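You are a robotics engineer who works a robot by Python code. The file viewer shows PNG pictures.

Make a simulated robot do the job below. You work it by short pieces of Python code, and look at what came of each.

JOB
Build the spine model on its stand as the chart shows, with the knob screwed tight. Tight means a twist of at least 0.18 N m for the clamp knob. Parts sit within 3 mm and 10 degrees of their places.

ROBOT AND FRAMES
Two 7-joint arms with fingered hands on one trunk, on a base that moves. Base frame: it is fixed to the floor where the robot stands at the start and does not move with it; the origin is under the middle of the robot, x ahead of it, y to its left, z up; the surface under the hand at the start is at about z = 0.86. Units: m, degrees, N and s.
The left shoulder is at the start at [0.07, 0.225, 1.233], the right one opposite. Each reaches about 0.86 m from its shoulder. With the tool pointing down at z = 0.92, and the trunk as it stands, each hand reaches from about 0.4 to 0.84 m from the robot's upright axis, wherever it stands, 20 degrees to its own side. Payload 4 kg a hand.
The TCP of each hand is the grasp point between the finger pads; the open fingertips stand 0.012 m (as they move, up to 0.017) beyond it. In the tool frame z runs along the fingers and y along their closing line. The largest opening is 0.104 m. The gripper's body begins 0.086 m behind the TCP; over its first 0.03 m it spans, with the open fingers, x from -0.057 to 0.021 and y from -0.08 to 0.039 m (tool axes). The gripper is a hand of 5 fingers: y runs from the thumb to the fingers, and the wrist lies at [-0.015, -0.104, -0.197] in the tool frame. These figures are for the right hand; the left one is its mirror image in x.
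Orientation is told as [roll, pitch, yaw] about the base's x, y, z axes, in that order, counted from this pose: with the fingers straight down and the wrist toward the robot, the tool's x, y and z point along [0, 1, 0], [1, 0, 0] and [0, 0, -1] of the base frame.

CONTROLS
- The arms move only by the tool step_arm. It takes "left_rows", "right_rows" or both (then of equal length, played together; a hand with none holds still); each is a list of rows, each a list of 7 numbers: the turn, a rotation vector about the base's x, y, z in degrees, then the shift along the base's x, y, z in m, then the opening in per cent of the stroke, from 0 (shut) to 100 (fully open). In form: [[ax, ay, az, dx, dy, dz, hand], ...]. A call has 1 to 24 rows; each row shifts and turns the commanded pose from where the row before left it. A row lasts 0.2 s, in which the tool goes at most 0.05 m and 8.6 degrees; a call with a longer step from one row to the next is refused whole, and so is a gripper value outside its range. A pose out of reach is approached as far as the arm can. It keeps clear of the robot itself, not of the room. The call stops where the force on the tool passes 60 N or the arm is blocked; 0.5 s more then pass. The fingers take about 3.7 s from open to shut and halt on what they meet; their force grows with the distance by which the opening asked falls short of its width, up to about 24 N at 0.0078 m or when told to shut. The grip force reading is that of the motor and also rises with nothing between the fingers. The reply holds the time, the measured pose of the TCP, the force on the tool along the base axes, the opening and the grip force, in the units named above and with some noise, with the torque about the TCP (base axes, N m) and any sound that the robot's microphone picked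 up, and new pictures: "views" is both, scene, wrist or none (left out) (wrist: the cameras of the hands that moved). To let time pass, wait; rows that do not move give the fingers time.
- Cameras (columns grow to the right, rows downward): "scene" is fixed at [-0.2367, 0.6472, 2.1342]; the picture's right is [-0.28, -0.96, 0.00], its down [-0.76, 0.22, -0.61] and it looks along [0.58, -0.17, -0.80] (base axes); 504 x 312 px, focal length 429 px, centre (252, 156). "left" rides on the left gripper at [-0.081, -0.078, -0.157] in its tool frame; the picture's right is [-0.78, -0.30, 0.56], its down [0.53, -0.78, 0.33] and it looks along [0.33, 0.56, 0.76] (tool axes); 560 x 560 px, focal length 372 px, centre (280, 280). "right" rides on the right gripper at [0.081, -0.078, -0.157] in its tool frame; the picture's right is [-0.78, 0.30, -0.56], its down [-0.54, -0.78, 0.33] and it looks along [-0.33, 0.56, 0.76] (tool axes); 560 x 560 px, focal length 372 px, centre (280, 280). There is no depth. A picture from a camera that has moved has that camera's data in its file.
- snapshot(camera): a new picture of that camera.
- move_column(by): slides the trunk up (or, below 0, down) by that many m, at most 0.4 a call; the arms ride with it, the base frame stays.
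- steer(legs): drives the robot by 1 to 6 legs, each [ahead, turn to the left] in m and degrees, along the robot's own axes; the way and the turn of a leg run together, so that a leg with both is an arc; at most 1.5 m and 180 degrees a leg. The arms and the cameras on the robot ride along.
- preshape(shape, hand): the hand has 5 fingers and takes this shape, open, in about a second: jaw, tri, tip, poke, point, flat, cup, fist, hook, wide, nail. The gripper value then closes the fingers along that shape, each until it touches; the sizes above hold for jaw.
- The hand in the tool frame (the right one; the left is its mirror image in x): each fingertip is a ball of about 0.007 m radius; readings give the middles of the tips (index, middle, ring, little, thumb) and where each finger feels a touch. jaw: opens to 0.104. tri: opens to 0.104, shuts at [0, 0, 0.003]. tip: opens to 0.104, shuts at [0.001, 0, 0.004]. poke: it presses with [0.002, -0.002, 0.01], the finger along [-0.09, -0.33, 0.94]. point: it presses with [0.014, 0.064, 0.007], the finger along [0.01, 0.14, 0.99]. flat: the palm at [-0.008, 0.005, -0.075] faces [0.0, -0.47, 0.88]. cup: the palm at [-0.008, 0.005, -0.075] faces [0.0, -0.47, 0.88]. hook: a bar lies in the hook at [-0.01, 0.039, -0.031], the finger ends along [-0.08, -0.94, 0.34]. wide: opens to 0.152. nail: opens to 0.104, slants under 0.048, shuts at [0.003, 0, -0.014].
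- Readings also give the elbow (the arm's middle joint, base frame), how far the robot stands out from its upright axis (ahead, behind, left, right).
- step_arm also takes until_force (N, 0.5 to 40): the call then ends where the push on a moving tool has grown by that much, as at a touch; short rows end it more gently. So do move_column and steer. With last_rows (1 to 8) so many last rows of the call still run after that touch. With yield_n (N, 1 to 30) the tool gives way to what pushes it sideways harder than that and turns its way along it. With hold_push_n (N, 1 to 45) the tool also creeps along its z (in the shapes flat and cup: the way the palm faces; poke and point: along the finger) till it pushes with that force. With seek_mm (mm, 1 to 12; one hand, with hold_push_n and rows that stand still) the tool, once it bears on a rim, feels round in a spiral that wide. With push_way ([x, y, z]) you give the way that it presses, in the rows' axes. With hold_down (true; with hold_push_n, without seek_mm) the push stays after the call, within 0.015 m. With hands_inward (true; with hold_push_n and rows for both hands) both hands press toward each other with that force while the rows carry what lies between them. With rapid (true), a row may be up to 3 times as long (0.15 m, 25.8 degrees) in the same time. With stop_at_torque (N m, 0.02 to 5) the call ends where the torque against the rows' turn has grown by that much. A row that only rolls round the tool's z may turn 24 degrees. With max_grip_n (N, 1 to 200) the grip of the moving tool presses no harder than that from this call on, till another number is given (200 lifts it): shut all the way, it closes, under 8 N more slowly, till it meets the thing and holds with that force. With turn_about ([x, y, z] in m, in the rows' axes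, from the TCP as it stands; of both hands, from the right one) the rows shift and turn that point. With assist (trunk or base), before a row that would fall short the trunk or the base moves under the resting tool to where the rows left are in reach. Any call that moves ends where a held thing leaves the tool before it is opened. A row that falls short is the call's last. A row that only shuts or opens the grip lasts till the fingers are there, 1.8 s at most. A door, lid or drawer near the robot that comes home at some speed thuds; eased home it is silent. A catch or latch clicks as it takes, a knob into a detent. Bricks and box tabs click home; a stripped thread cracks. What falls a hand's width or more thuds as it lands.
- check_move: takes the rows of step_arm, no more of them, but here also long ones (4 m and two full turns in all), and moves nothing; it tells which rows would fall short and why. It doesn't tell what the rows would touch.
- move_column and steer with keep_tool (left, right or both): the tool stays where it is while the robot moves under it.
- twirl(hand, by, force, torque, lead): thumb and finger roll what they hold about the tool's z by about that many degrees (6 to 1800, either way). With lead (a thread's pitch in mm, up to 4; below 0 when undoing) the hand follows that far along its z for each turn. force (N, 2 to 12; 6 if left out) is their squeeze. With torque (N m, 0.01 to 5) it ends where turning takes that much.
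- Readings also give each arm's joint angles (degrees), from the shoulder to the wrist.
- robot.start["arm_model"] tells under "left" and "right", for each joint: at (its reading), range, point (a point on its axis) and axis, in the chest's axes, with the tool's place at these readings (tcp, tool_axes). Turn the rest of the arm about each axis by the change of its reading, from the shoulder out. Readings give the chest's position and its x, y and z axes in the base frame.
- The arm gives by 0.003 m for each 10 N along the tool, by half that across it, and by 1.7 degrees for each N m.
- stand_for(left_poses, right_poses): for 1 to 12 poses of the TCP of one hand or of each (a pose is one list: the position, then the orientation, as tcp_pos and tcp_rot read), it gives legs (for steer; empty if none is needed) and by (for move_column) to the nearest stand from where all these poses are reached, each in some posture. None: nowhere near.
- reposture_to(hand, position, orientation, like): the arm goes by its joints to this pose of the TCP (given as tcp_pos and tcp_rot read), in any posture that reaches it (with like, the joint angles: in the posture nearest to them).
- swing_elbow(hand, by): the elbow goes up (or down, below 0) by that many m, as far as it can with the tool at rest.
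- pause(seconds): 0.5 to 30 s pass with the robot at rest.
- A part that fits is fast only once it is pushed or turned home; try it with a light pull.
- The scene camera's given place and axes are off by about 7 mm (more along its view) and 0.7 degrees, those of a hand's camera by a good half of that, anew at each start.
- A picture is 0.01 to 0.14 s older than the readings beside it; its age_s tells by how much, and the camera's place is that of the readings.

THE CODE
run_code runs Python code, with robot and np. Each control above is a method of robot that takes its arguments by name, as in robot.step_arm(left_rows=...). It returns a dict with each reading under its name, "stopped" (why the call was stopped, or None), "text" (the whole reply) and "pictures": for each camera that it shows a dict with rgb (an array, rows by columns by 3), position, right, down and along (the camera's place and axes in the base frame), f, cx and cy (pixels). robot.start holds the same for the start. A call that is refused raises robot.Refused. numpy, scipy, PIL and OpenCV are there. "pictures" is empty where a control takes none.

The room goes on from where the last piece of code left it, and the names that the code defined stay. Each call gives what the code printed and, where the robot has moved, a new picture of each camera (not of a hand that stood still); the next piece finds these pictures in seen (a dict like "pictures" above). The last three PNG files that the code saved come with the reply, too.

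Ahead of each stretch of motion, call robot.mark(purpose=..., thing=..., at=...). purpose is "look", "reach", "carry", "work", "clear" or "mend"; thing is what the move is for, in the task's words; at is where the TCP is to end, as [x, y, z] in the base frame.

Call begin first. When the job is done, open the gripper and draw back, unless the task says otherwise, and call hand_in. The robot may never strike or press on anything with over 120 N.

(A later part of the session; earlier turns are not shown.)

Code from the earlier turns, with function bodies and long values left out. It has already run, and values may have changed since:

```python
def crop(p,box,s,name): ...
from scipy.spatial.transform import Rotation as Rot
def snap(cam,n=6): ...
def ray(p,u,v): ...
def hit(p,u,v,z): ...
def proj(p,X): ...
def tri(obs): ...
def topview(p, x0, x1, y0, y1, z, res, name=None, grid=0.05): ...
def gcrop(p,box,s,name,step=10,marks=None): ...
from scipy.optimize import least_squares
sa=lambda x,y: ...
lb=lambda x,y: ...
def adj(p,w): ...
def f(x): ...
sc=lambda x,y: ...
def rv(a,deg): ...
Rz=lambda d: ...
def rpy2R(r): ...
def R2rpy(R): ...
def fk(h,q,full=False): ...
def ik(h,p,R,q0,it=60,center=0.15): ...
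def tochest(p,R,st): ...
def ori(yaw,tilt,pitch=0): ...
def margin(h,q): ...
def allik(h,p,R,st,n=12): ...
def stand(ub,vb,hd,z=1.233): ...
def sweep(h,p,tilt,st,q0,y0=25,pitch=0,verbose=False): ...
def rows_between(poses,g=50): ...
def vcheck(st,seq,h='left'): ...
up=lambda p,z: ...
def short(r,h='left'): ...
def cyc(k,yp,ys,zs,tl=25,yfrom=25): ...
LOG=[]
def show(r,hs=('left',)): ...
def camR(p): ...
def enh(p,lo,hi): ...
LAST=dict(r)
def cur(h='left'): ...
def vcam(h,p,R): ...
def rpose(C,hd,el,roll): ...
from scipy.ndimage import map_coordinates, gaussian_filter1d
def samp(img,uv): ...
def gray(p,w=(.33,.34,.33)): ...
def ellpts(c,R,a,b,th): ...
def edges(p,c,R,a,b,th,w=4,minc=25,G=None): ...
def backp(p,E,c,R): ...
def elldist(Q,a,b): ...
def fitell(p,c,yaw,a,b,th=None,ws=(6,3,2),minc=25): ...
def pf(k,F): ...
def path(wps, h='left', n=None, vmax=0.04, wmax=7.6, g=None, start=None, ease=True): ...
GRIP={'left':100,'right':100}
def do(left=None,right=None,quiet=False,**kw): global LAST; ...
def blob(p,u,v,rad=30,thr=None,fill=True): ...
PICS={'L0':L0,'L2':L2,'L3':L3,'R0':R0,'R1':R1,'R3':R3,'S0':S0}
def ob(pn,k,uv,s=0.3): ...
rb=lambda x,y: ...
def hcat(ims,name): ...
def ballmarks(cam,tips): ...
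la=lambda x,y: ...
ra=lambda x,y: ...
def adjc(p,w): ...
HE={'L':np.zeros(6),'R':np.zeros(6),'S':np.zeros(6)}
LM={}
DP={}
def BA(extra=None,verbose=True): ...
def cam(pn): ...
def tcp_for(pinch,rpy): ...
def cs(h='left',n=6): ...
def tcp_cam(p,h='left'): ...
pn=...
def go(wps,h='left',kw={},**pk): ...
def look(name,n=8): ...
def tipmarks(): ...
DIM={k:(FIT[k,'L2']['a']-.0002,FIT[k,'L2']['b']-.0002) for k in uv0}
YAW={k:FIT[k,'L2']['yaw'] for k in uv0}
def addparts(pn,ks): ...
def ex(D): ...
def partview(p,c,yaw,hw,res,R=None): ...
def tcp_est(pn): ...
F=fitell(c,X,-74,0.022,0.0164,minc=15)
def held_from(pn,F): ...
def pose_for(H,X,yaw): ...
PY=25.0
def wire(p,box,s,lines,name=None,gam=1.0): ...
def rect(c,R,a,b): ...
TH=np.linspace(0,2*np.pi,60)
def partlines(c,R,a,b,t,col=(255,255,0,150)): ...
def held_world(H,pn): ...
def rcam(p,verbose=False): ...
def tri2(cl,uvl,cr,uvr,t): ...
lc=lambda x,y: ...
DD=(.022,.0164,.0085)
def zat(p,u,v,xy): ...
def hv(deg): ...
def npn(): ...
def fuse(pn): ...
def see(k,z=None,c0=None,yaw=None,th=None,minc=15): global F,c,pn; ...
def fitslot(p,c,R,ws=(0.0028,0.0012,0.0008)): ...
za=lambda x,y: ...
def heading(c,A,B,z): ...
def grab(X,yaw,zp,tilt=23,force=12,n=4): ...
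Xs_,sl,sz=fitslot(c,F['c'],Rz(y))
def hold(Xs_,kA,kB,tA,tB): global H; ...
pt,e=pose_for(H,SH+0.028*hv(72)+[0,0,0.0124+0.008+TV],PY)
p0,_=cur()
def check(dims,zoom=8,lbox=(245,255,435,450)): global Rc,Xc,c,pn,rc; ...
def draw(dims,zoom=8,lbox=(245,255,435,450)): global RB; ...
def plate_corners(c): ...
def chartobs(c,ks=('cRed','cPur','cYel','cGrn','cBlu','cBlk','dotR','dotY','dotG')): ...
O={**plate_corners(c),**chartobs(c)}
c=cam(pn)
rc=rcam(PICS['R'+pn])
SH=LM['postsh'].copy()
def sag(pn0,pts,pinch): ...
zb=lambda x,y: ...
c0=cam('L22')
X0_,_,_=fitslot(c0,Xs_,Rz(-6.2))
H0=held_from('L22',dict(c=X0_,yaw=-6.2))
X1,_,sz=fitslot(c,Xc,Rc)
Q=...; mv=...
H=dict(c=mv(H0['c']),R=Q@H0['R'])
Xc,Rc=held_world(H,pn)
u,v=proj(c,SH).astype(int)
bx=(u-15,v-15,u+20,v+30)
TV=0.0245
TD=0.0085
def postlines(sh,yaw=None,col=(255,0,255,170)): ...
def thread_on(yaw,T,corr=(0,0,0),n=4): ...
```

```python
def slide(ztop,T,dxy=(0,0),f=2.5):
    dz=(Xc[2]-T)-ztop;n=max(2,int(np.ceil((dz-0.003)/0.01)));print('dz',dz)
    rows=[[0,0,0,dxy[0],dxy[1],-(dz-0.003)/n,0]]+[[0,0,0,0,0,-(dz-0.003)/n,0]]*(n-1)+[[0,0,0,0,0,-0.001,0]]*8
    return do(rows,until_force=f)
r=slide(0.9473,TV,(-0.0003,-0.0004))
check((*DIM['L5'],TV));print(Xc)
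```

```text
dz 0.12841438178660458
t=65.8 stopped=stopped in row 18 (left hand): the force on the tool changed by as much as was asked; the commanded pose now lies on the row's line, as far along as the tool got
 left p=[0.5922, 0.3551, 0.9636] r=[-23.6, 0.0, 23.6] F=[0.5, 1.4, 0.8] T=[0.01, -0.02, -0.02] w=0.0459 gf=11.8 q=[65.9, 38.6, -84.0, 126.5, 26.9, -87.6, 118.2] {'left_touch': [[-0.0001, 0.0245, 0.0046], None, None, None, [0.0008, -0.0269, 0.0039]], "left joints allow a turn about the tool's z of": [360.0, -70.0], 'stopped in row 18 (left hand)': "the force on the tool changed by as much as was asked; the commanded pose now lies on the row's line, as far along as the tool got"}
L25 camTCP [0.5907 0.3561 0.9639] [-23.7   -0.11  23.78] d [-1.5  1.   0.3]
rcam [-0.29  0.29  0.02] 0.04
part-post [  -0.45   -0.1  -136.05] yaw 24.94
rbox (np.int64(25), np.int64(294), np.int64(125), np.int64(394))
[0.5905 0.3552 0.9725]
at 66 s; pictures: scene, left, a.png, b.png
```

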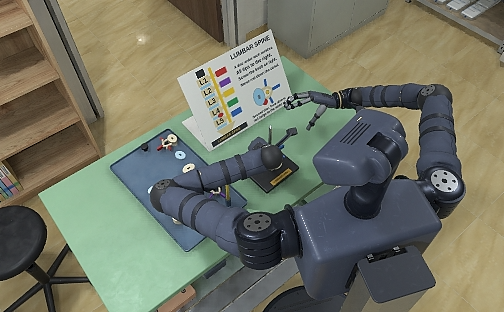

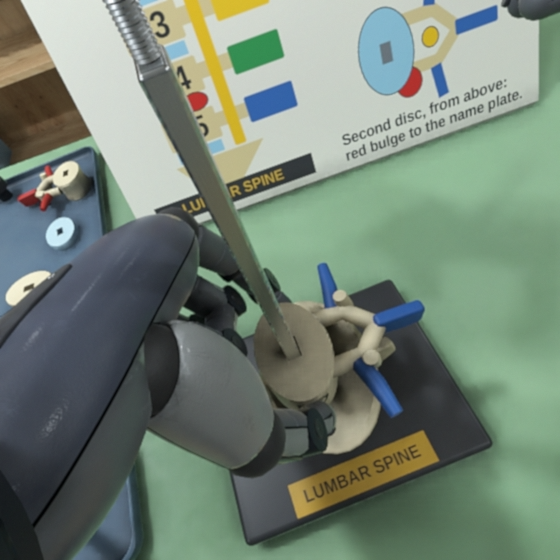

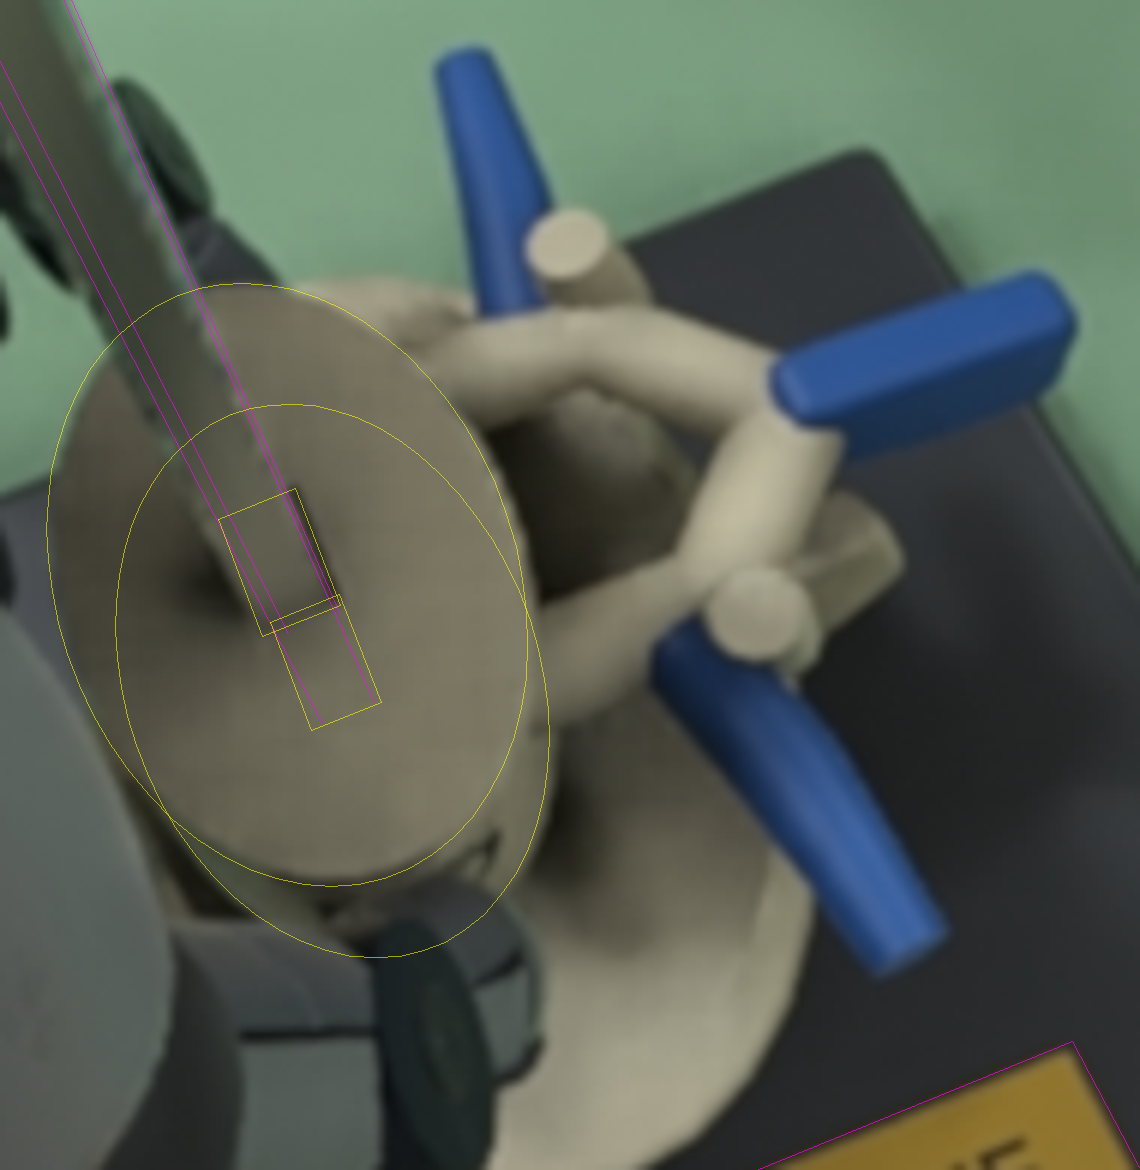

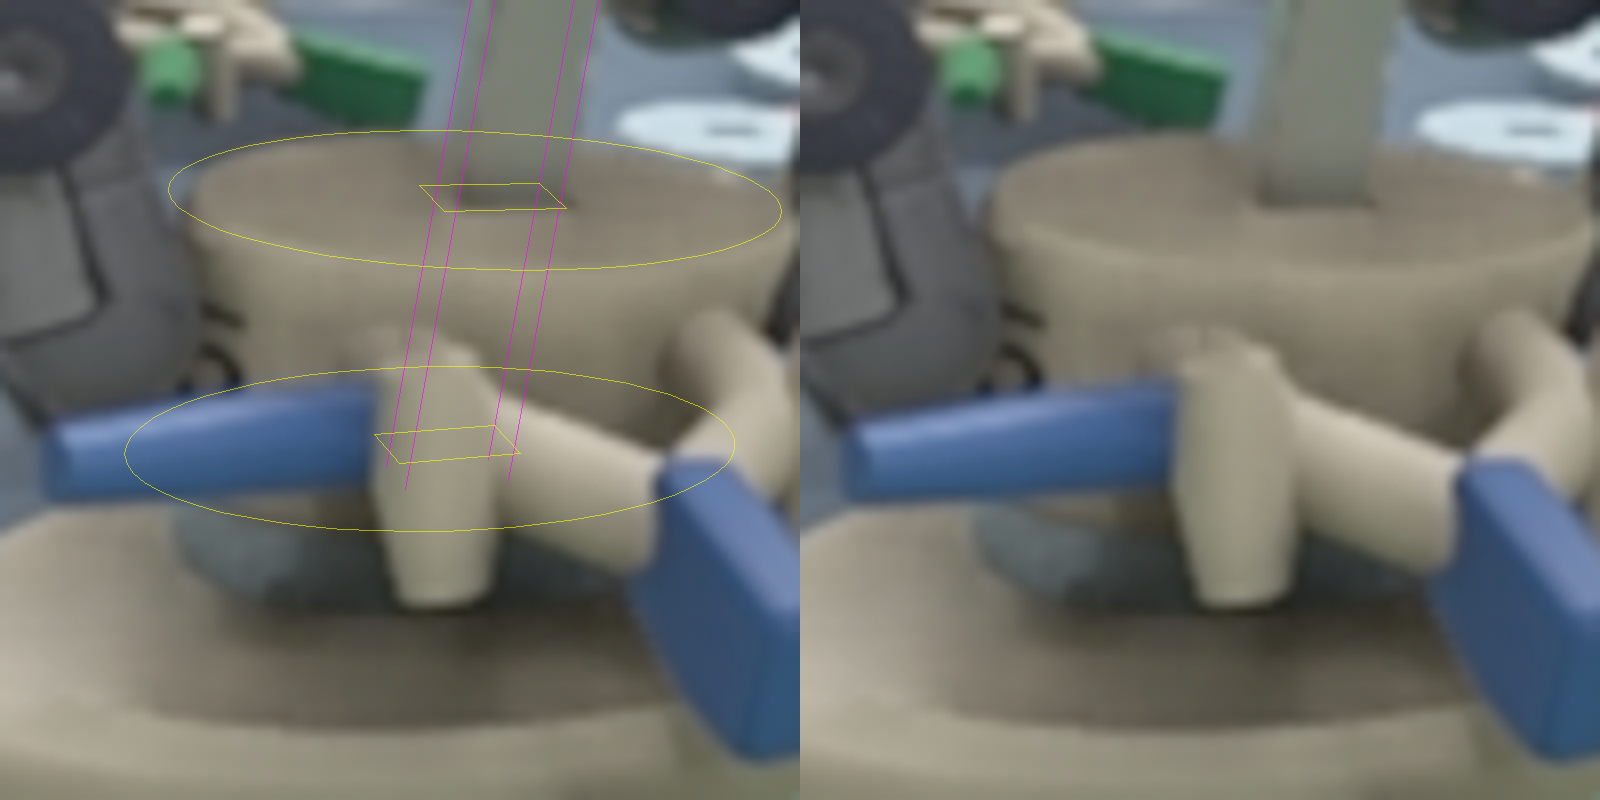

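```python
HS=[((0,.038,.003),.009),((0,-.038,.003),.01),((0,.045,-.02),.012),((0,-.045,-.02),.013),((-.003,.045,-.05),.013),((-.003,-.04,-.055),.021),((-.005,.028,-.08),.016),((.02,.028,-.08),.018),((.043,.02,-.08),.017),
((.012,.005,-.038),.01),((.012,.028,-.038),.01),((.03,.015,-.043),.012),((.044,.02,-.05),.011),((0,-.025,-.095),.024),((.035,-.02,-.1),.025),((.005,0,-.095),.02),((.015,-.045,-.12),.034),((.015,-.071,-.153),.04),((.015,-.104,-.197),.045),((-.04,-.075,-.155),.012),((-.086,-.086,-.168),.028)]
HC=np.array([h[0] for h in HS]);HRAD=np.array([h[1] for h in HS])
OBST={'rod':(np.array([.5024,.5243,.865]),np.array([.5024,.5243,1.055]),.005),'post':(up(SH,.94),up(SH,1.121),.005)}
def segd(P,a,b):
    t=np.clip((P-a)@(b-a)/((b-a)@(b-a)),0,1);return np.linalg.norm(P-a-t[:,None]*(b-a),axis=1)
CB=np.array([0.741,0.538,0.863]);CE1=np.array([0.902,0.146,0.863])-CB;CE2=np.array([0.881,0.596,1.127])-CB
def chartd(P):
    a=np.clip((P-CB)@CE1/(CE1@CE1),0,1);b=np.clip((P-CB)@CE2/(CE2@CE2),0,1);return np.linalg.norm(P-CB-np.outer(a,CE1)-np.outer(b,CE2),axis=1)
def elbow_guess(W):
    S=np.array([0.173,0.519,LAST['chest position'][2]]);d=W-S;L=min(np.linalg.norm(d),0.64);d/=np.linalg.norm(d);a=(0.33**2-0.311**2+L*L)/(2*L);rr=np.sqrt(max(0.33**2-a*a,0))
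    l=np.cross([0,0,1],d);l/=np.linalg.norm(l);return S+a*d+rr*l
def clear(rows,verbose=True):
    p,R=cur();out={};pr,Rr_=cur('right');RP=pr+np.vstack([HC*[-1,1,1],LAST['right_fingertips']])@Rr_.T;RRAD=np.r_[HRAD,[.012]*5]
    for i,row in enumerate(rows):
        for j in range(3):
            R=Rot.from_rotvec(np.radians(row[:3])/3).as_matrix()@R;p=p+np.array(row[3:6])/3
            P=p+HC@R.T;W=P[17];E=elbow_guess(W);P=np.vstack([P,W+np.outer(np.linspace(.1,1,8),E-W)]);rad=np.r_[HRAD,[.05]*8]
            D={k:segd(P,a,b)-rad-r_ for k,(a,b,r_) in OBST.items()};D['chart']=chartd(P)-rad
            D['right']=(np.linalg.norm(P[:,None]-RP,axis=2)-RRAD).min(1)-rad
            for k,d in D.items():
                if k not in out or d.min()<out[k][0]:out[k]=(round(float(d.min()),3),i,int(d.argmin()))
    if verbose:print(len(rows),out,short(robot.check_move(left_rows=rows)) if len(rows)<=24 else 'long')
    return out
def release(g,thing,hd):
    p0,_=cur();robot.mark(purpose='clear',thing=thing,at=list(map(float,p0+0.05*hv(hd)+[0,0,0.04])))
    return do([[0,0,0,0,0,0,g]])
release(64,'vertebra L5',114)
p0,_=cur();e0=LAST['left_tcp_rot']
e=[-23,0,114.5];tgt=tcp_for(up(LM['dR'],0.890),e)
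rows=path([(p0+0.02*hv(114)+[0,0,0.02],e0),(p0+0.05*hv(110)+[0,0,0.065],[-23,0,27]),([0.60,0.52,1.08],[-23,0,58]),([0.618,0.67,1.0],[-23,0,104]),(tgt,e)],vmax=0.036)
for i,row in enumerate(rows): row[6]=64 if i<3 else 46
clear(rows)
```

```text
t=67.3 stopped=None
 left p=[0.5924, 0.3549, 0.9633] r=[-23.6, 0.0, 23.6] F=[0.6, -0.9, 0.2] T=[-0.03, -0.02, -0.01] w=0.0687 gf=0.1 q=[65.9, 38.6, -84.1, 126.5, 26.8, -87.6, 118.2] {'left_mean force': [-0.11, 0.1, 0.34], 'right_mean force': [0.24, -0.05, -0.09], "left joints allow a turn about the tool's z of": [360.0, -70.0]}
18 {'rod': (0.02, 0, 23), 'post': (0.014, 0, 9), 'chart': (0.151, 17, 20), 'right': (0.134, 0, 4)} ok
at 67 s; pictures: scene, left
```

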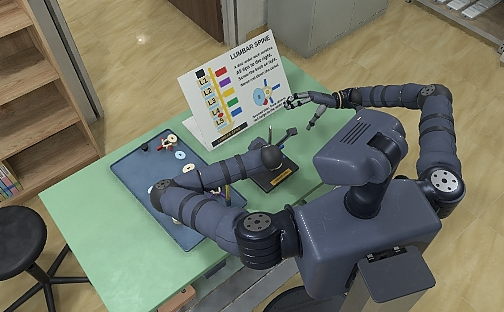

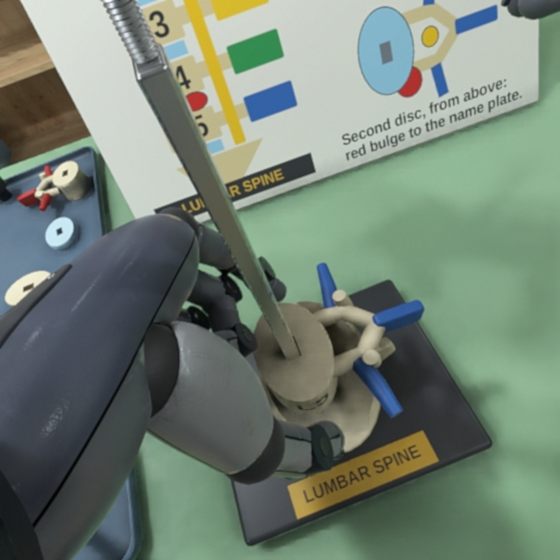

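```python
for L_ in LOG[2:]:
    W=np.array(L_['left_tcp_pos'])+rpy2R(L_['left_tcp_rot'])@HC[18];print(W.round(3),L_['left_elbow'],elbow_guess(W).round(3))
import inspect
def clear(rows,verbose=True,skip=0):
    p,R=cur();out={};pr,Rr_=cur('right');RP=pr+np.vstack([HC*[-1,1,1],LAST['right_fingertips']])@Rr_.T;RRAD=np.r_[HRAD,[.012]*5]
    for i,row in enumerate(rows):
        for j in range(3):
            R=Rot.from_rotvec(np.radians(row[:3])/3).as_matrix()@R;p=p+np.array(row[3:6])/3
            if i<skip: continue
            P=p+HC@R.T;W=P[18];E=elbow_guess(W);P=np.vstack([P,W+np.outer(np.linspace(.1,1,8),E-W)]);rad=np.r_[HRAD,[.05]*8]
            D={k:segd(P,a,b)-rad-r_ for k,(a,b,r_) in OBST.items()};D['chart']=chartd(P)-rad
            D['right']=(np.linalg.norm(P[:,None]-RP,axis=2)-RRAD).min(1)-rad
            for k,d in D.items():
                if k not in out or d.min()<out[k][0]:out[k]=(round(float(d.min()),3),i,int(d.argmin()))
    if verbose:print(len(rows),out,short(robot.check_move(left_rows=rows)) if len(rows)<=24 else 'long')
    return out
clear(rows);o=clear(rows,skip=4)
if o['rod'][0]>0.02:
    robot.mark(purpose='reach',thing='second disc, with the red bulge',at=[0.617,0.697,0.877])
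    do(rows);YAW['dR']=24.5;see('dR');print(LAST['left_elbow']);print(fitslot(c,F['c'],Rz(F['yaw'])))
```

```text
[0.482 0.759 1.118] [0.2053, 0.851, 1.2202] [0.187 0.843 1.172]
[0.487 0.764 1.057] [0.2241, 0.8456, 1.2055] [0.196 0.834 1.14 ]
[0.399 0.675 1.07 ] [0.1898, 0.8506, 1.2227] [0.142 0.834 1.142]
[0.4   0.674 1.052] [0.1992, 0.848, 1.2169] [0.144 0.832 1.133]
[0.399 0.674 1.052] [0.1992, 0.848, 1.2169] [0.144 0.832 1.133]
[0.65  0.519 1.32 ] [0.434, 0.717, 1.204] [0.424 0.729 1.28 ]
[0.627 0.487 1.312] [0.4411, 0.7083, 1.1977] [0.429 0.723 1.276]
[0.628 0.487 1.284] [0.4348, 0.7114, 1.1804] [0.429 0.725 1.261]
[0.627 0.486 1.127] [0.4141, 0.7132, 1.1187] [0.429 0.719 1.178]
[0.626 0.487 1.125] [0.4142, 0.7141, 1.1171] [0.428 0.721 1.177]
[0.64  0.901 1.084] [0.3602, 0.7742, 1.1391] [0.365 0.776 1.157]
[0.641 0.899 1.057] [0.371, 0.7585, 1.1247] [0.374 0.765 1.143]
[0.467 0.425 1.321] [0.4396, 0.7199, 1.223] [0.421 0.731 1.283]
[0.46  0.399 1.315] [0.4543, 0.6942, 1.2188] [0.44  0.707 1.28 ]
[0.46  0.399 1.266] [0.449, 0.6994, 1.1915] [0.442 0.709 1.252]
[0.46  0.398 1.138] [0.4228, 0.7076, 1.1247] [0.44  0.706 1.181]
[0.46  0.398 1.138] [0.4228, 0.7076, 1.1247] [0.44  0.705 1.181]
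18 {'rod': (0.029, 17, 21), 'post': (0.014, 0, 9), 'chart': (0.151, 17, 20), 'right': (0.134, 0, 4)} ok
18 {'rod': (0.029, 17, 21), 'post': (0.055, 4, 1), 'chart': (0.151, 17, 20), 'right': (0.192, 4, 1)} ok
t=71.4 stopped=None
 left p=[0.6151, 0.6982, 0.8929] r=[-23.2, 0.1, 114.9] F=[0.0, -0.4, -0.2] T=[0.01, -0.01, 0.01] w=0.0477 gf=0.0 q=[64.3, 55.2, -85.7, 101.1, 42.2, -107.2, 169.9] {"left joints allow a turn about the tool's z of": [140.0, -10.0]}
L26 camTCP [0.6156 0.6992 0.8936] [-23.18   0.04 114.89] d [0.5 1.  0.7]
dR [0.6162 0.6971 0.8737] yaw 24.5 a 21.85 b 16.35 res 0.054 n 90 [301.35 369.56]
[0.3601, 0.7742, 1.1474]
(array([0.6162, 0.697 , 0.8737]), np.float64(0.19749932110441332), (np.float64(10.39297255107981), np.float64(6.395106826071371)))
at 71 s; pictures: scene, left, a.png
```

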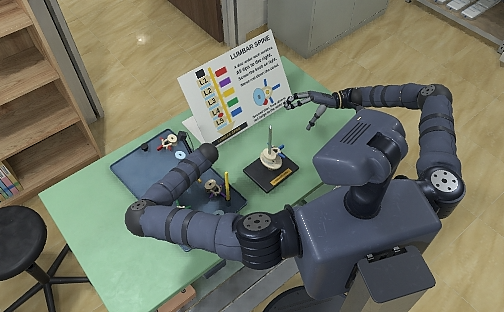

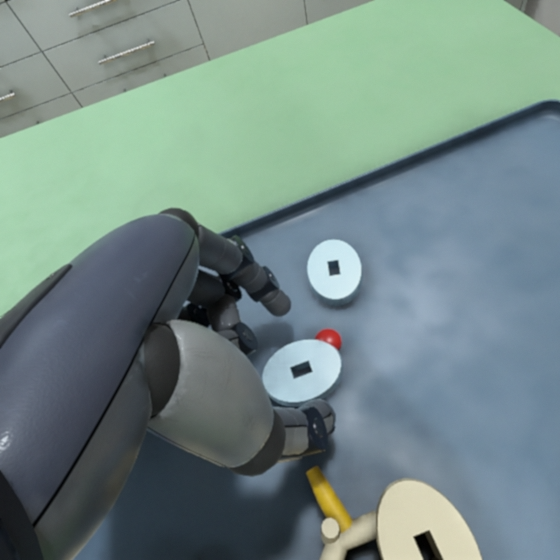

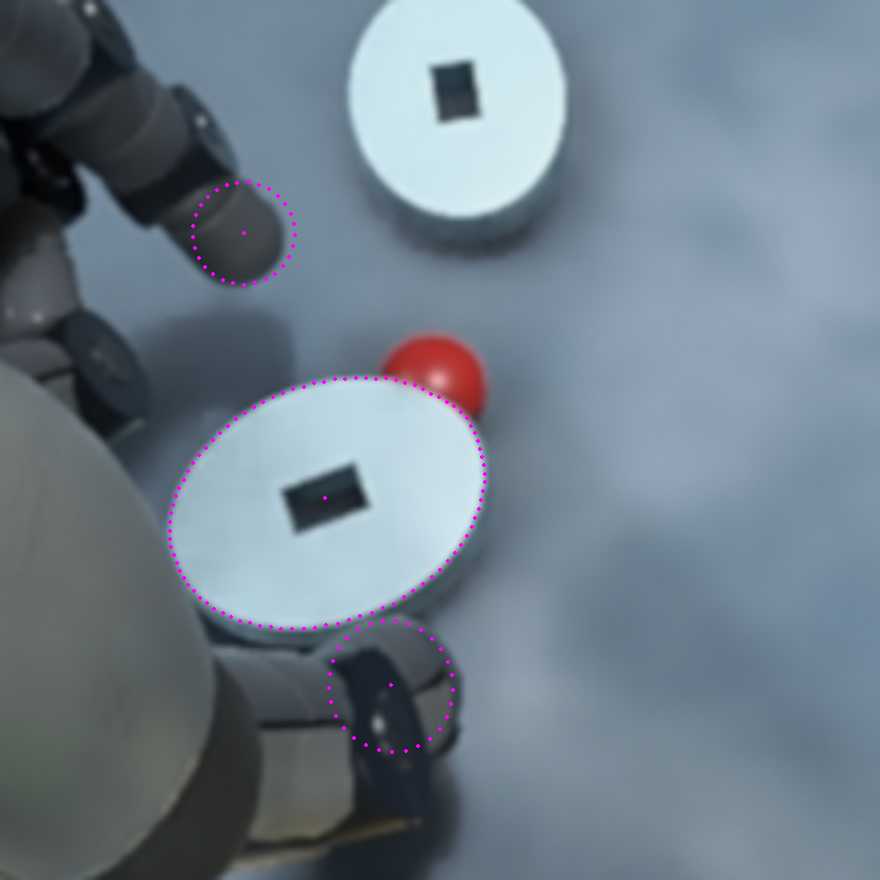

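```python
def grabdisc(X,yaw,tilt=23):
    p_,R_=tcp_est(pn);e=[-tilt,0,yaw];tgt=tcp_for(up(X,0.8762),e);g=GRIP['left']
    rows=path([(tgt,e)],start=(p_,R2rpy(R_)),n=4,ease=False)+[[0,0,0,0,0,-0.0007,g]]*9
    s=short(robot.check_move(left_rows=rows));print(s);assert s=='ok'
    r=do(rows,until_force=1.5)
    t=r.get('left_touch') or [None]*5
    if abs(r['left_tcp_pos'][2]-0.8762)>0.003 or any(t[1:4]): print('UNEXPECTED');return False
    do([[0,0,0,0,0,0,0]]*2,max_grip_n=8);return True
LM['dR']=F['c']
grabdisc(F['c'],114.5)
see('dR');Xs_,sl,sz=fitslot(c,F['c'],Rz(F['yaw']));print(Xs_,sl,sz)
```

```text
ok
t=73.7 stopped=stopped in row 9 (left hand): the force on the tool changed by as much as was asked; the commanded pose now lies on the row's line, as far along as the tool got
 left p=[0.6138, 0.696, 0.8769] r=[-23.1, 0.0, 114.2] F=[-0.6, 0.4, 0.6] T=[-0.03, 0.01, -0.04] w=0.0477 gf=0.2 q=[62.7, 54.3, -86.2, 100.0, 41.0, -105.7, 170.3] {'left_touch': [None, None, None, None, [0.004, -0.0339, 0.011]], "left joints allow a turn about the tool's z of": [150.0, -10.0], 'stopped in row 9 (left hand)': "the force on the tool changed by as much as was asked; the commanded pose now lies on the row's line, as far along as the tool got"}
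t=75.5 stopped=None
 left p=[0.6141, 0.6961, 0.877] r=[-23.1, 0.0, 114.2] F=[-0.2, -0.2, 0.2] T=[-0.05, -0.01, -0.02] w=0.0305 gf=4.1 q=[62.7, 54.3, -86.2, 99.9, 40.9, -105.8, 170.3] {'left_mean force': [0.33, -0.31, 0.53], 'left_touch': [[-0.0006, 0.0158, 0.0036], None, None, None, [0.0002, -0.0178, 0.0047]], 'right_mean force': [0.15, -0.1, 0.14], "left joints allow a turn about the tool's z of": [150.0, -10.0]}
L27 camTCP [0.6148 0.6969 0.8782] [-23.16  -0.14 114.23] d [0.7 0.8 1.2]
dR [0.6161 0.6978 0.8737] yaw 24.2 a 21.77 b 16.39 res 0.049 n 88 [298.61 354.42]
[0.6161 0.6977 0.8737] 0.12001732153779171 (np.float64(10.398762919323277), np.float64(6.426994912123998))
at 76 s; pictures: scene, left, a.png
```

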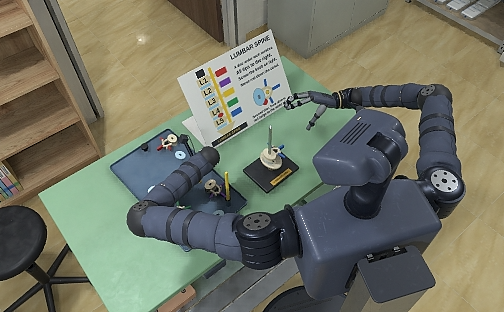

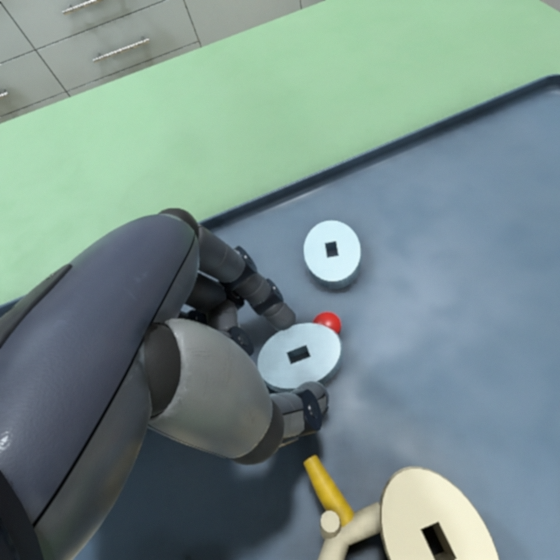

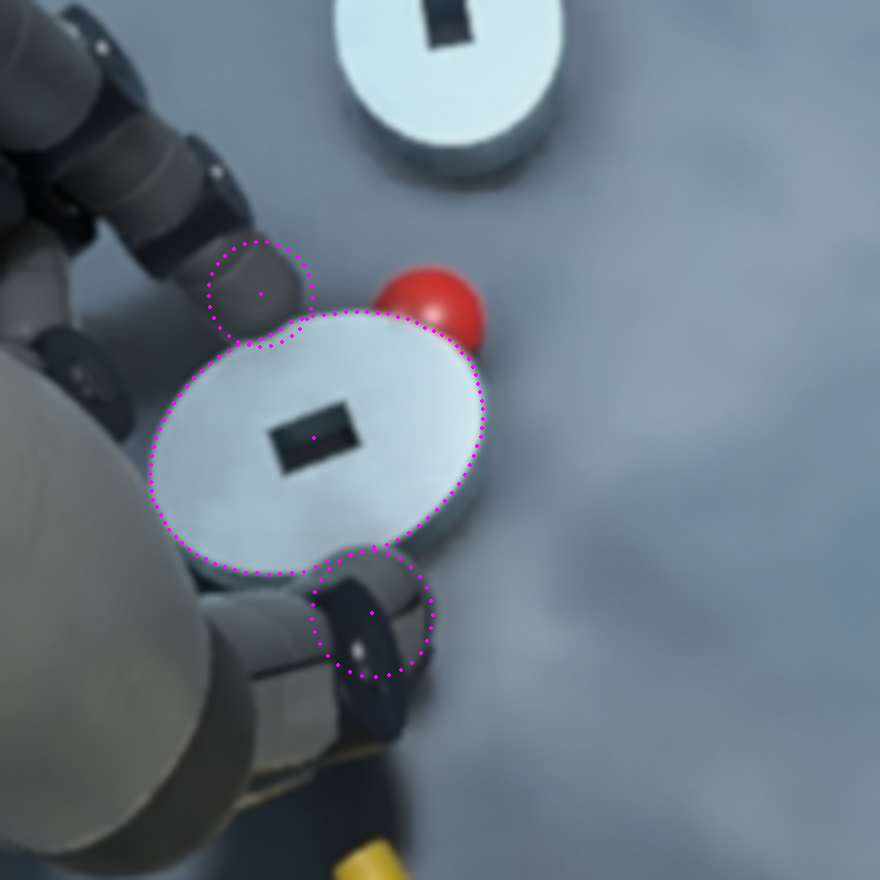

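```python
H=held_from(pn,dict(c=Xs_,yaw=F['yaw']));print(H['c'])
pt,e=pose_for(H,SH+[0.024,0.030,0.0124+0.008+TD],PY-180);print(pt,e)
p0,_=cur()
rows=path([(p0+[0,0,0.03],[-23,0,105]),([0.62,0.66,1.04],[-23,0,58]),([0.63,0.54,1.13],[-23,0,-5]),([0.622,0.43,1.145],[-23,0,-47]),(pt,e)],n=24,wmax=8.3)
print(np.linalg.norm(np.array(rows)[:,:3],axis=1).max())
o=clear(rows);assert short(robot.check_move(left_rows=rows))=='ok'
robot.mark(purpose='carry',thing='second disc, with the red bulge',at=[0.591,0.355,0.985])
do(rows)
def pnp(pn,O):
    X=np.array([LM[k] for k in O]);B=np.array(list(O.values()));s=np.array([0.2 if k[0]=='n' else 0.35 for k in O])[:,None];d0=DP[pn].copy()
    o=least_squares(lambda w:np.r_[((proj(adjc(PICS[pn],HE['L']+w),X)-B)/s).ravel(),(w-d0)/np.array([.0007]*3+[.0012]*3)],d0,x_scale=1e-3,loss='soft_l1',f_scale=2)
    DP[pn]=o.x;print('pnp',((o.x-d0)*1000).round(2),(o.fun[:-6].reshape(-1,2)*s).round(1).tolist())
def check2(dims,chart=(),plate=True,lbox=(245,255,435,450)):
    global c,rc,Xc,Rc,pn
    pn=npn();look(pn);c=fuse(pn);PICS['R'+pn]=snap('right',8);rc=rcam(PICS['R'+pn],True)
    pnp(pn,{**(plate_corners(c) if plate else {}),**chartobs(c,chart)});c=cam(pn)
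    Xc,Rc=held_world(H,pn);print('part-post',((Xc-SH)*1000).round(2),'yaw',np.degrees(np.arctan2(Rc[1,0],Rc[0,0])).round(2))
    draw(dims,8,lbox)
check2(DD)
```

```text
[-0.0003  0.      0.0047]
[0.6169 0.3863 1.1416] [-23.1562  -0.1382 -64.9977]
7.999998447778717
24 {'rod': (0.023, 0, 21), 'post': (0.031, 23, 0), 'chart': (0.149, 0, 20), 'right': (0.119, 23, 0)} ok
t=80.9 stopped=None
 left p=[0.6189, 0.3868, 1.1393] r=[-23.2, -0.2, -64.8] F=[-0.4, 0.5, 0.0] T=[-0.02, -0.04, 0.05] w=0.0305 gf=3.6 q=[86.5, 41.2, -69.9, 87.7, 116.7, -76.8, -9.6] {'left_touch': [[-0.0007, 0.016, 0.0043], None, None, None, [-0.0004, -0.0169, 0.0039]], "left joints allow a turn about the tool's z of": [70.0, -170.0]}
L28 camTCP [0.6183 0.3861 1.1414] [-23.16  -0.28 -64.78] d [-0.6 -0.7  2.1]
rcam [-0.12  0.57  0.06] 0.09
pnp [ 0.01 -0.63 -0.67  0.61  0.11 -0.36] [[0.0, 0.1], [-0.2, -0.3], [-0.0, -0.1], [0.2, 0.1]]
part-post [25.28 30.25 28.8 ] yaw -154.78
rbox (np.int64(106), np.int64(66), np.int64(206), np.int64(166))
at 81 s; pictures: scene, left, a.png, b.png
```

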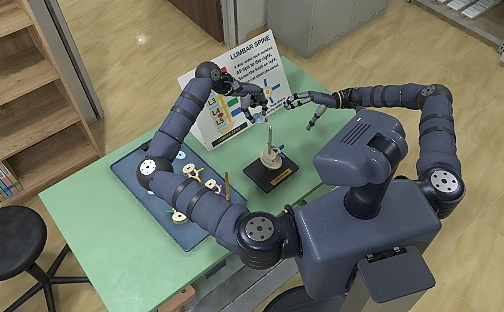

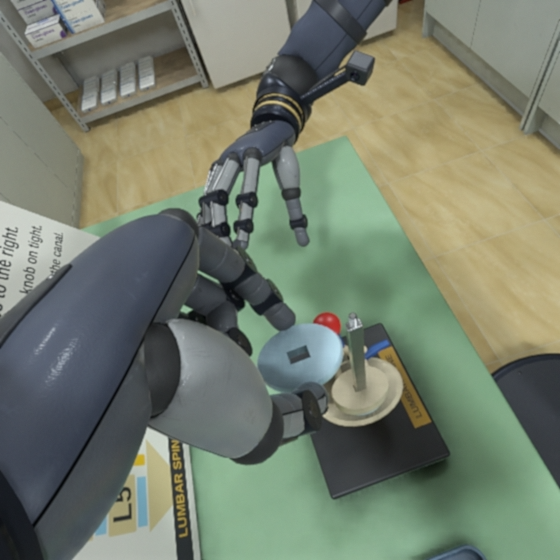

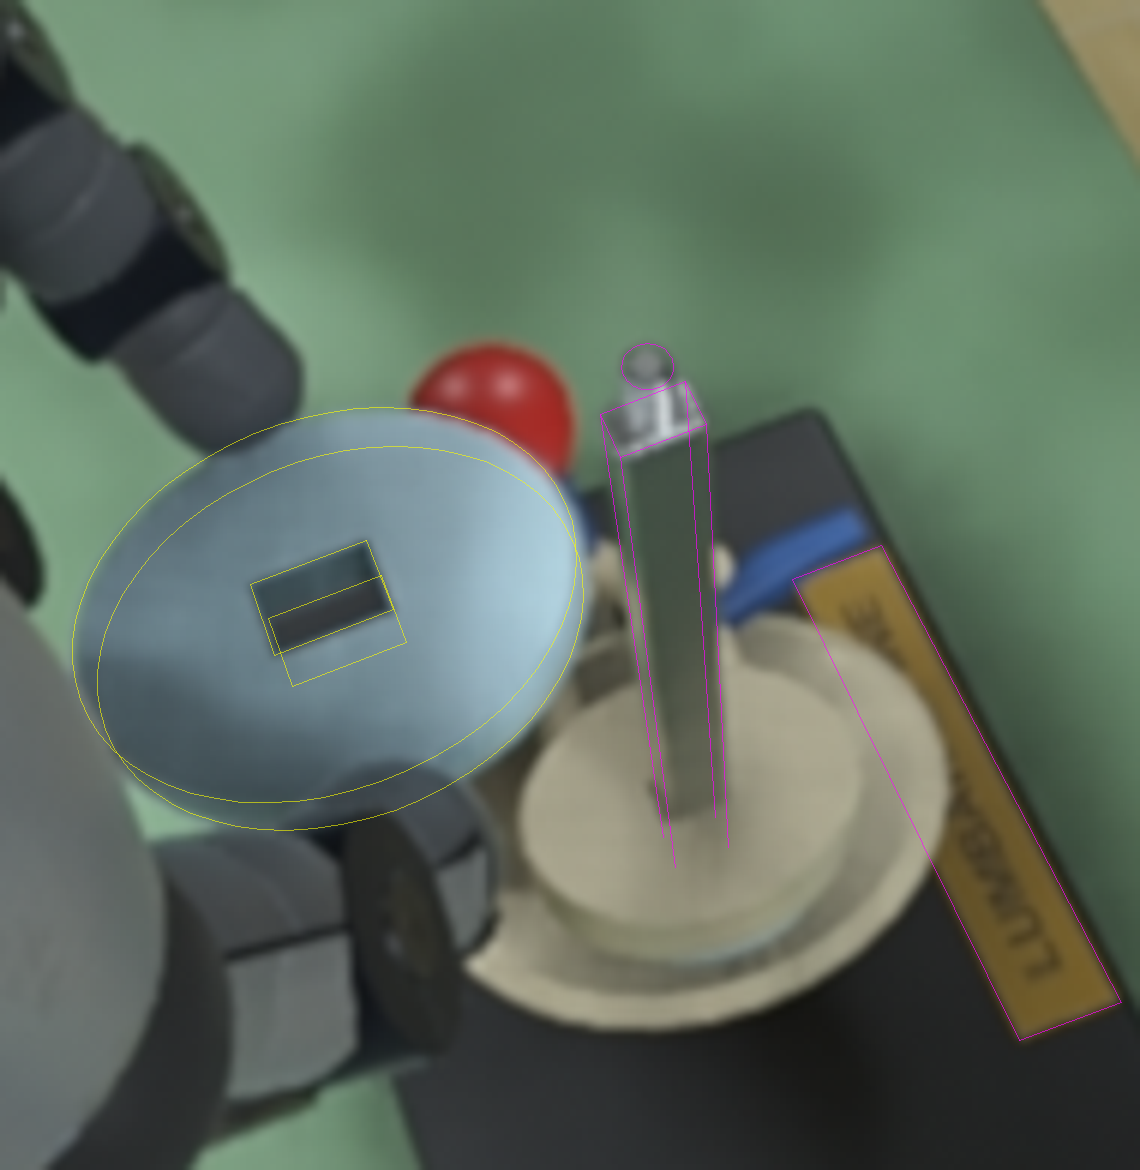

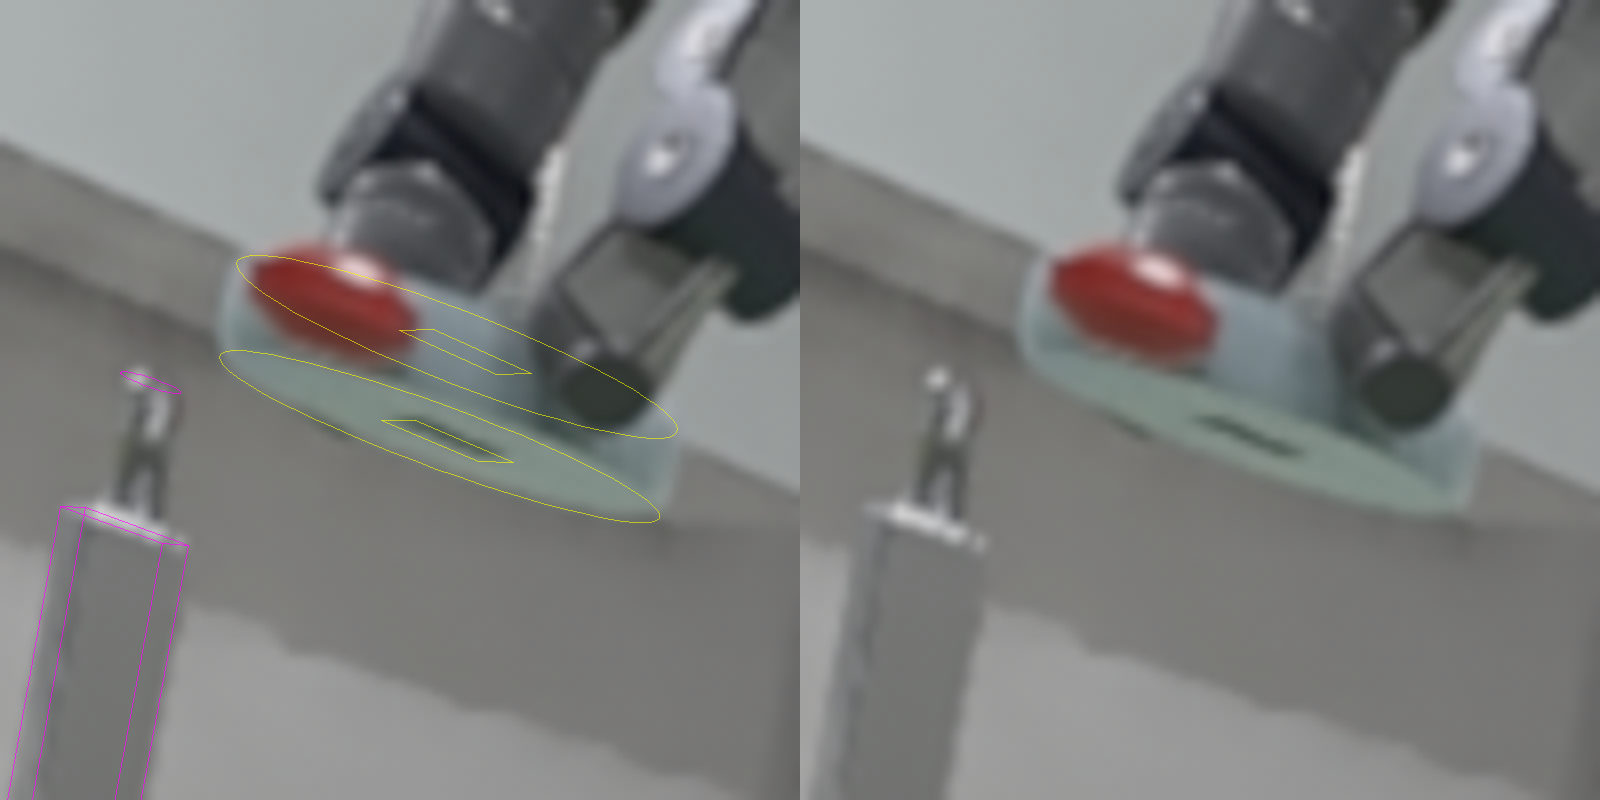

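```python
r=thread_on(PY-180,TD,0.0002*hv(115),n=5)
check2(DD)
```

```text
[-25.1935 -30.4526  -3.9002] [-23.1562  -0.1382 -64.9977]
t=82.3 stopped=None
 left p=[0.5941, 0.3553, 1.1364] r=[-23.2, -0.2, -65.1] F=[0.2, -1.0, 0.1] T=[0.05, 0.0, 0.0] w=0.0305 gf=3.9 q=[86.0, 40.3, -70.3, 94.1, 114.6, -73.3, -3.7] {'left_touch': [[-0.0001, 0.0162, 0.0052], None, None, None, [-0.0006, -0.0166, 0.0037]], "left joints allow a turn about the tool's z of": [80.0, -180.0]}
t=85.4 stopped=None
 left p=[0.5926, 0.3551, 1.1043] r=[-23.2, -0.2, -65.1] F=[-0.5, -0.3, -0.2] T=[0.01, 0.01, 0.03] w=0.0306 gf=3.2 q=[83.3, 41.3, -72.5, 95.2, 113.3, -70.0, -5.7] {'left_touch': [[-0.0003, 0.0173, 0.0045], None, None, None, [-0.0012, -0.0176, 0.0043]], "left joints allow a turn about the tool's z of": [90.0, -190.0]}
L29 camTCP [0.5928 0.355  1.1055] [-23.16  -0.29 -65.16] d [ 0.2 -0.1  1.2]
rcam [-0.6   0.66 -0.04] 0.09
pnp [-0.38  0.41 -0.45 -0.52 -0.27  0.36] [[-0.0, 0.1], [0.0, -0.2], [-0.1, 0.1], [0.1, 0.1]]
part-post [-0.15 -0.12 -7.3 ] yaw -155.16
rbox (np.int64(62), np.int64(99), np.int64(162), np.int64(199))
at 85 s; pictures: scene, left, a.png, b.png
```

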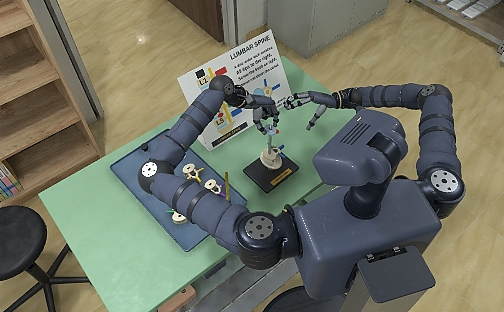

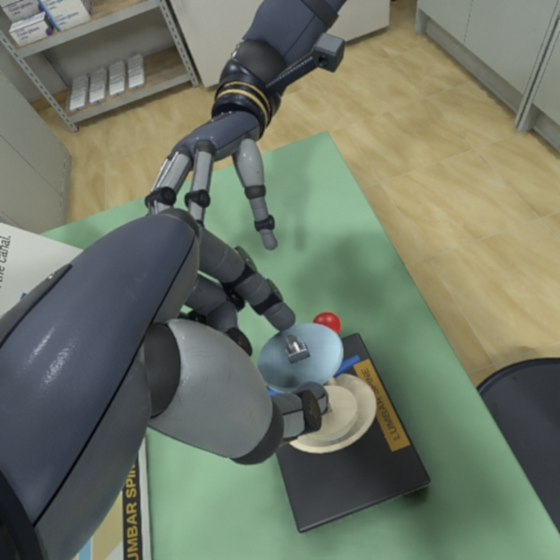

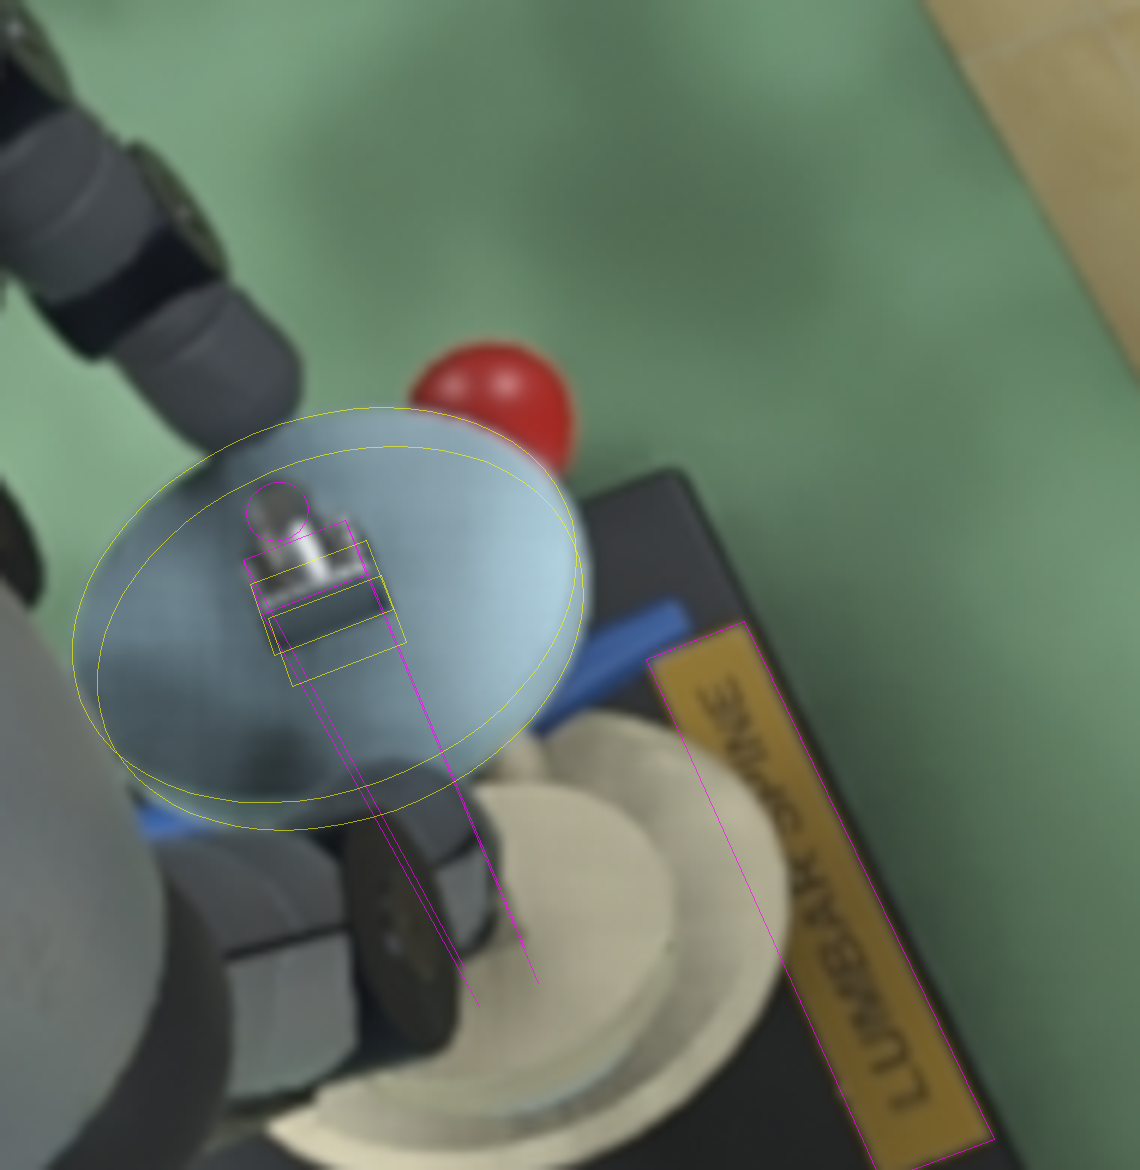

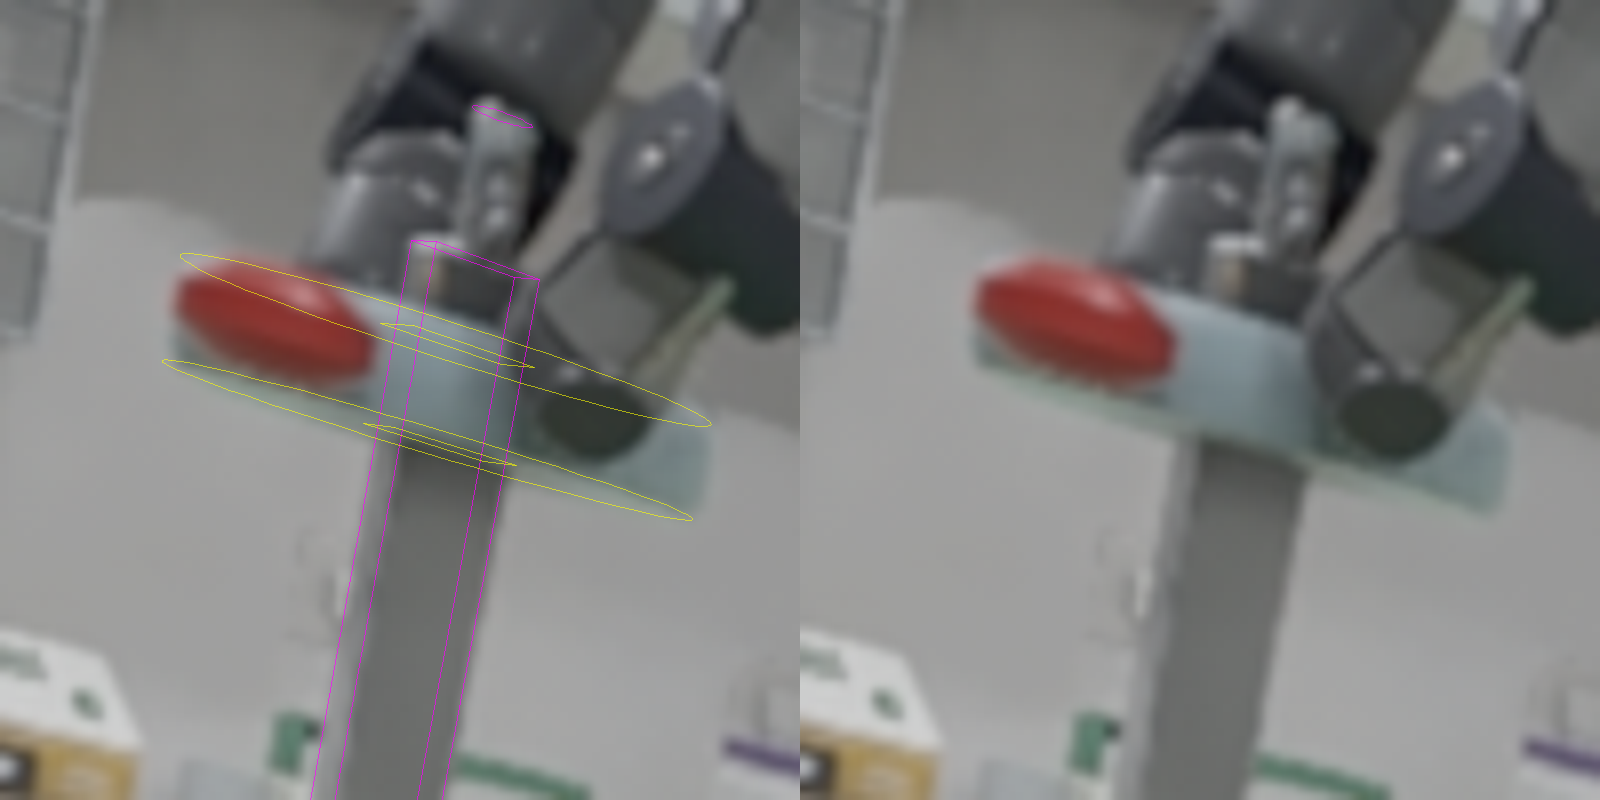

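```python
r=slide(0.9725,TD,f=2)
check(DD);print(Xc)
```

```text
dz 0.12021878026878874
t=91.6 stopped=stopped in row 17 (left hand): the force on the tool changed by as much as was asked; the commanded pose now lies on the row's line, as far along as the tool got
 left p=[0.5937, 0.3548, 0.9853] r=[-23.2, -0.2, -65.1] F=[-0.1, -0.4, 1.5] T=[-0.01, -0.03, -0.03] w=0.031 gf=4.9 q=[71.4, 41.5, -76.8, 94.2, 107.1, -60.5, -13.6] {'left_touch': [[-0.0011, 0.0166, 0.0034], None, None, None, [-0.0006, -0.0163, 0.0042]], "left joints allow a turn about the tool's z of": [130.0, -210.0], 'stopped in row 17 (left hand)': "the force on the tool changed by as much as was asked; the commanded pose now lies on the row's line, as far along as the tool got"}
L30 camTCP [0.5918 0.3544 0.9848] [-23.22  -0.12 -65.26] d [-1.9 -0.4 -0.5]
rcam [-0.54  0.55 -0.1 ] 0.14
part-post [  -0.33   -1.27 -127.25] yaw -155.26
rbox (np.int64(31), np.int64(263), np.int64(131), np.int64(363))
[0.5906 0.3541 0.9813]
at 92 s; pictures: scene, left, a.png, b.png
```

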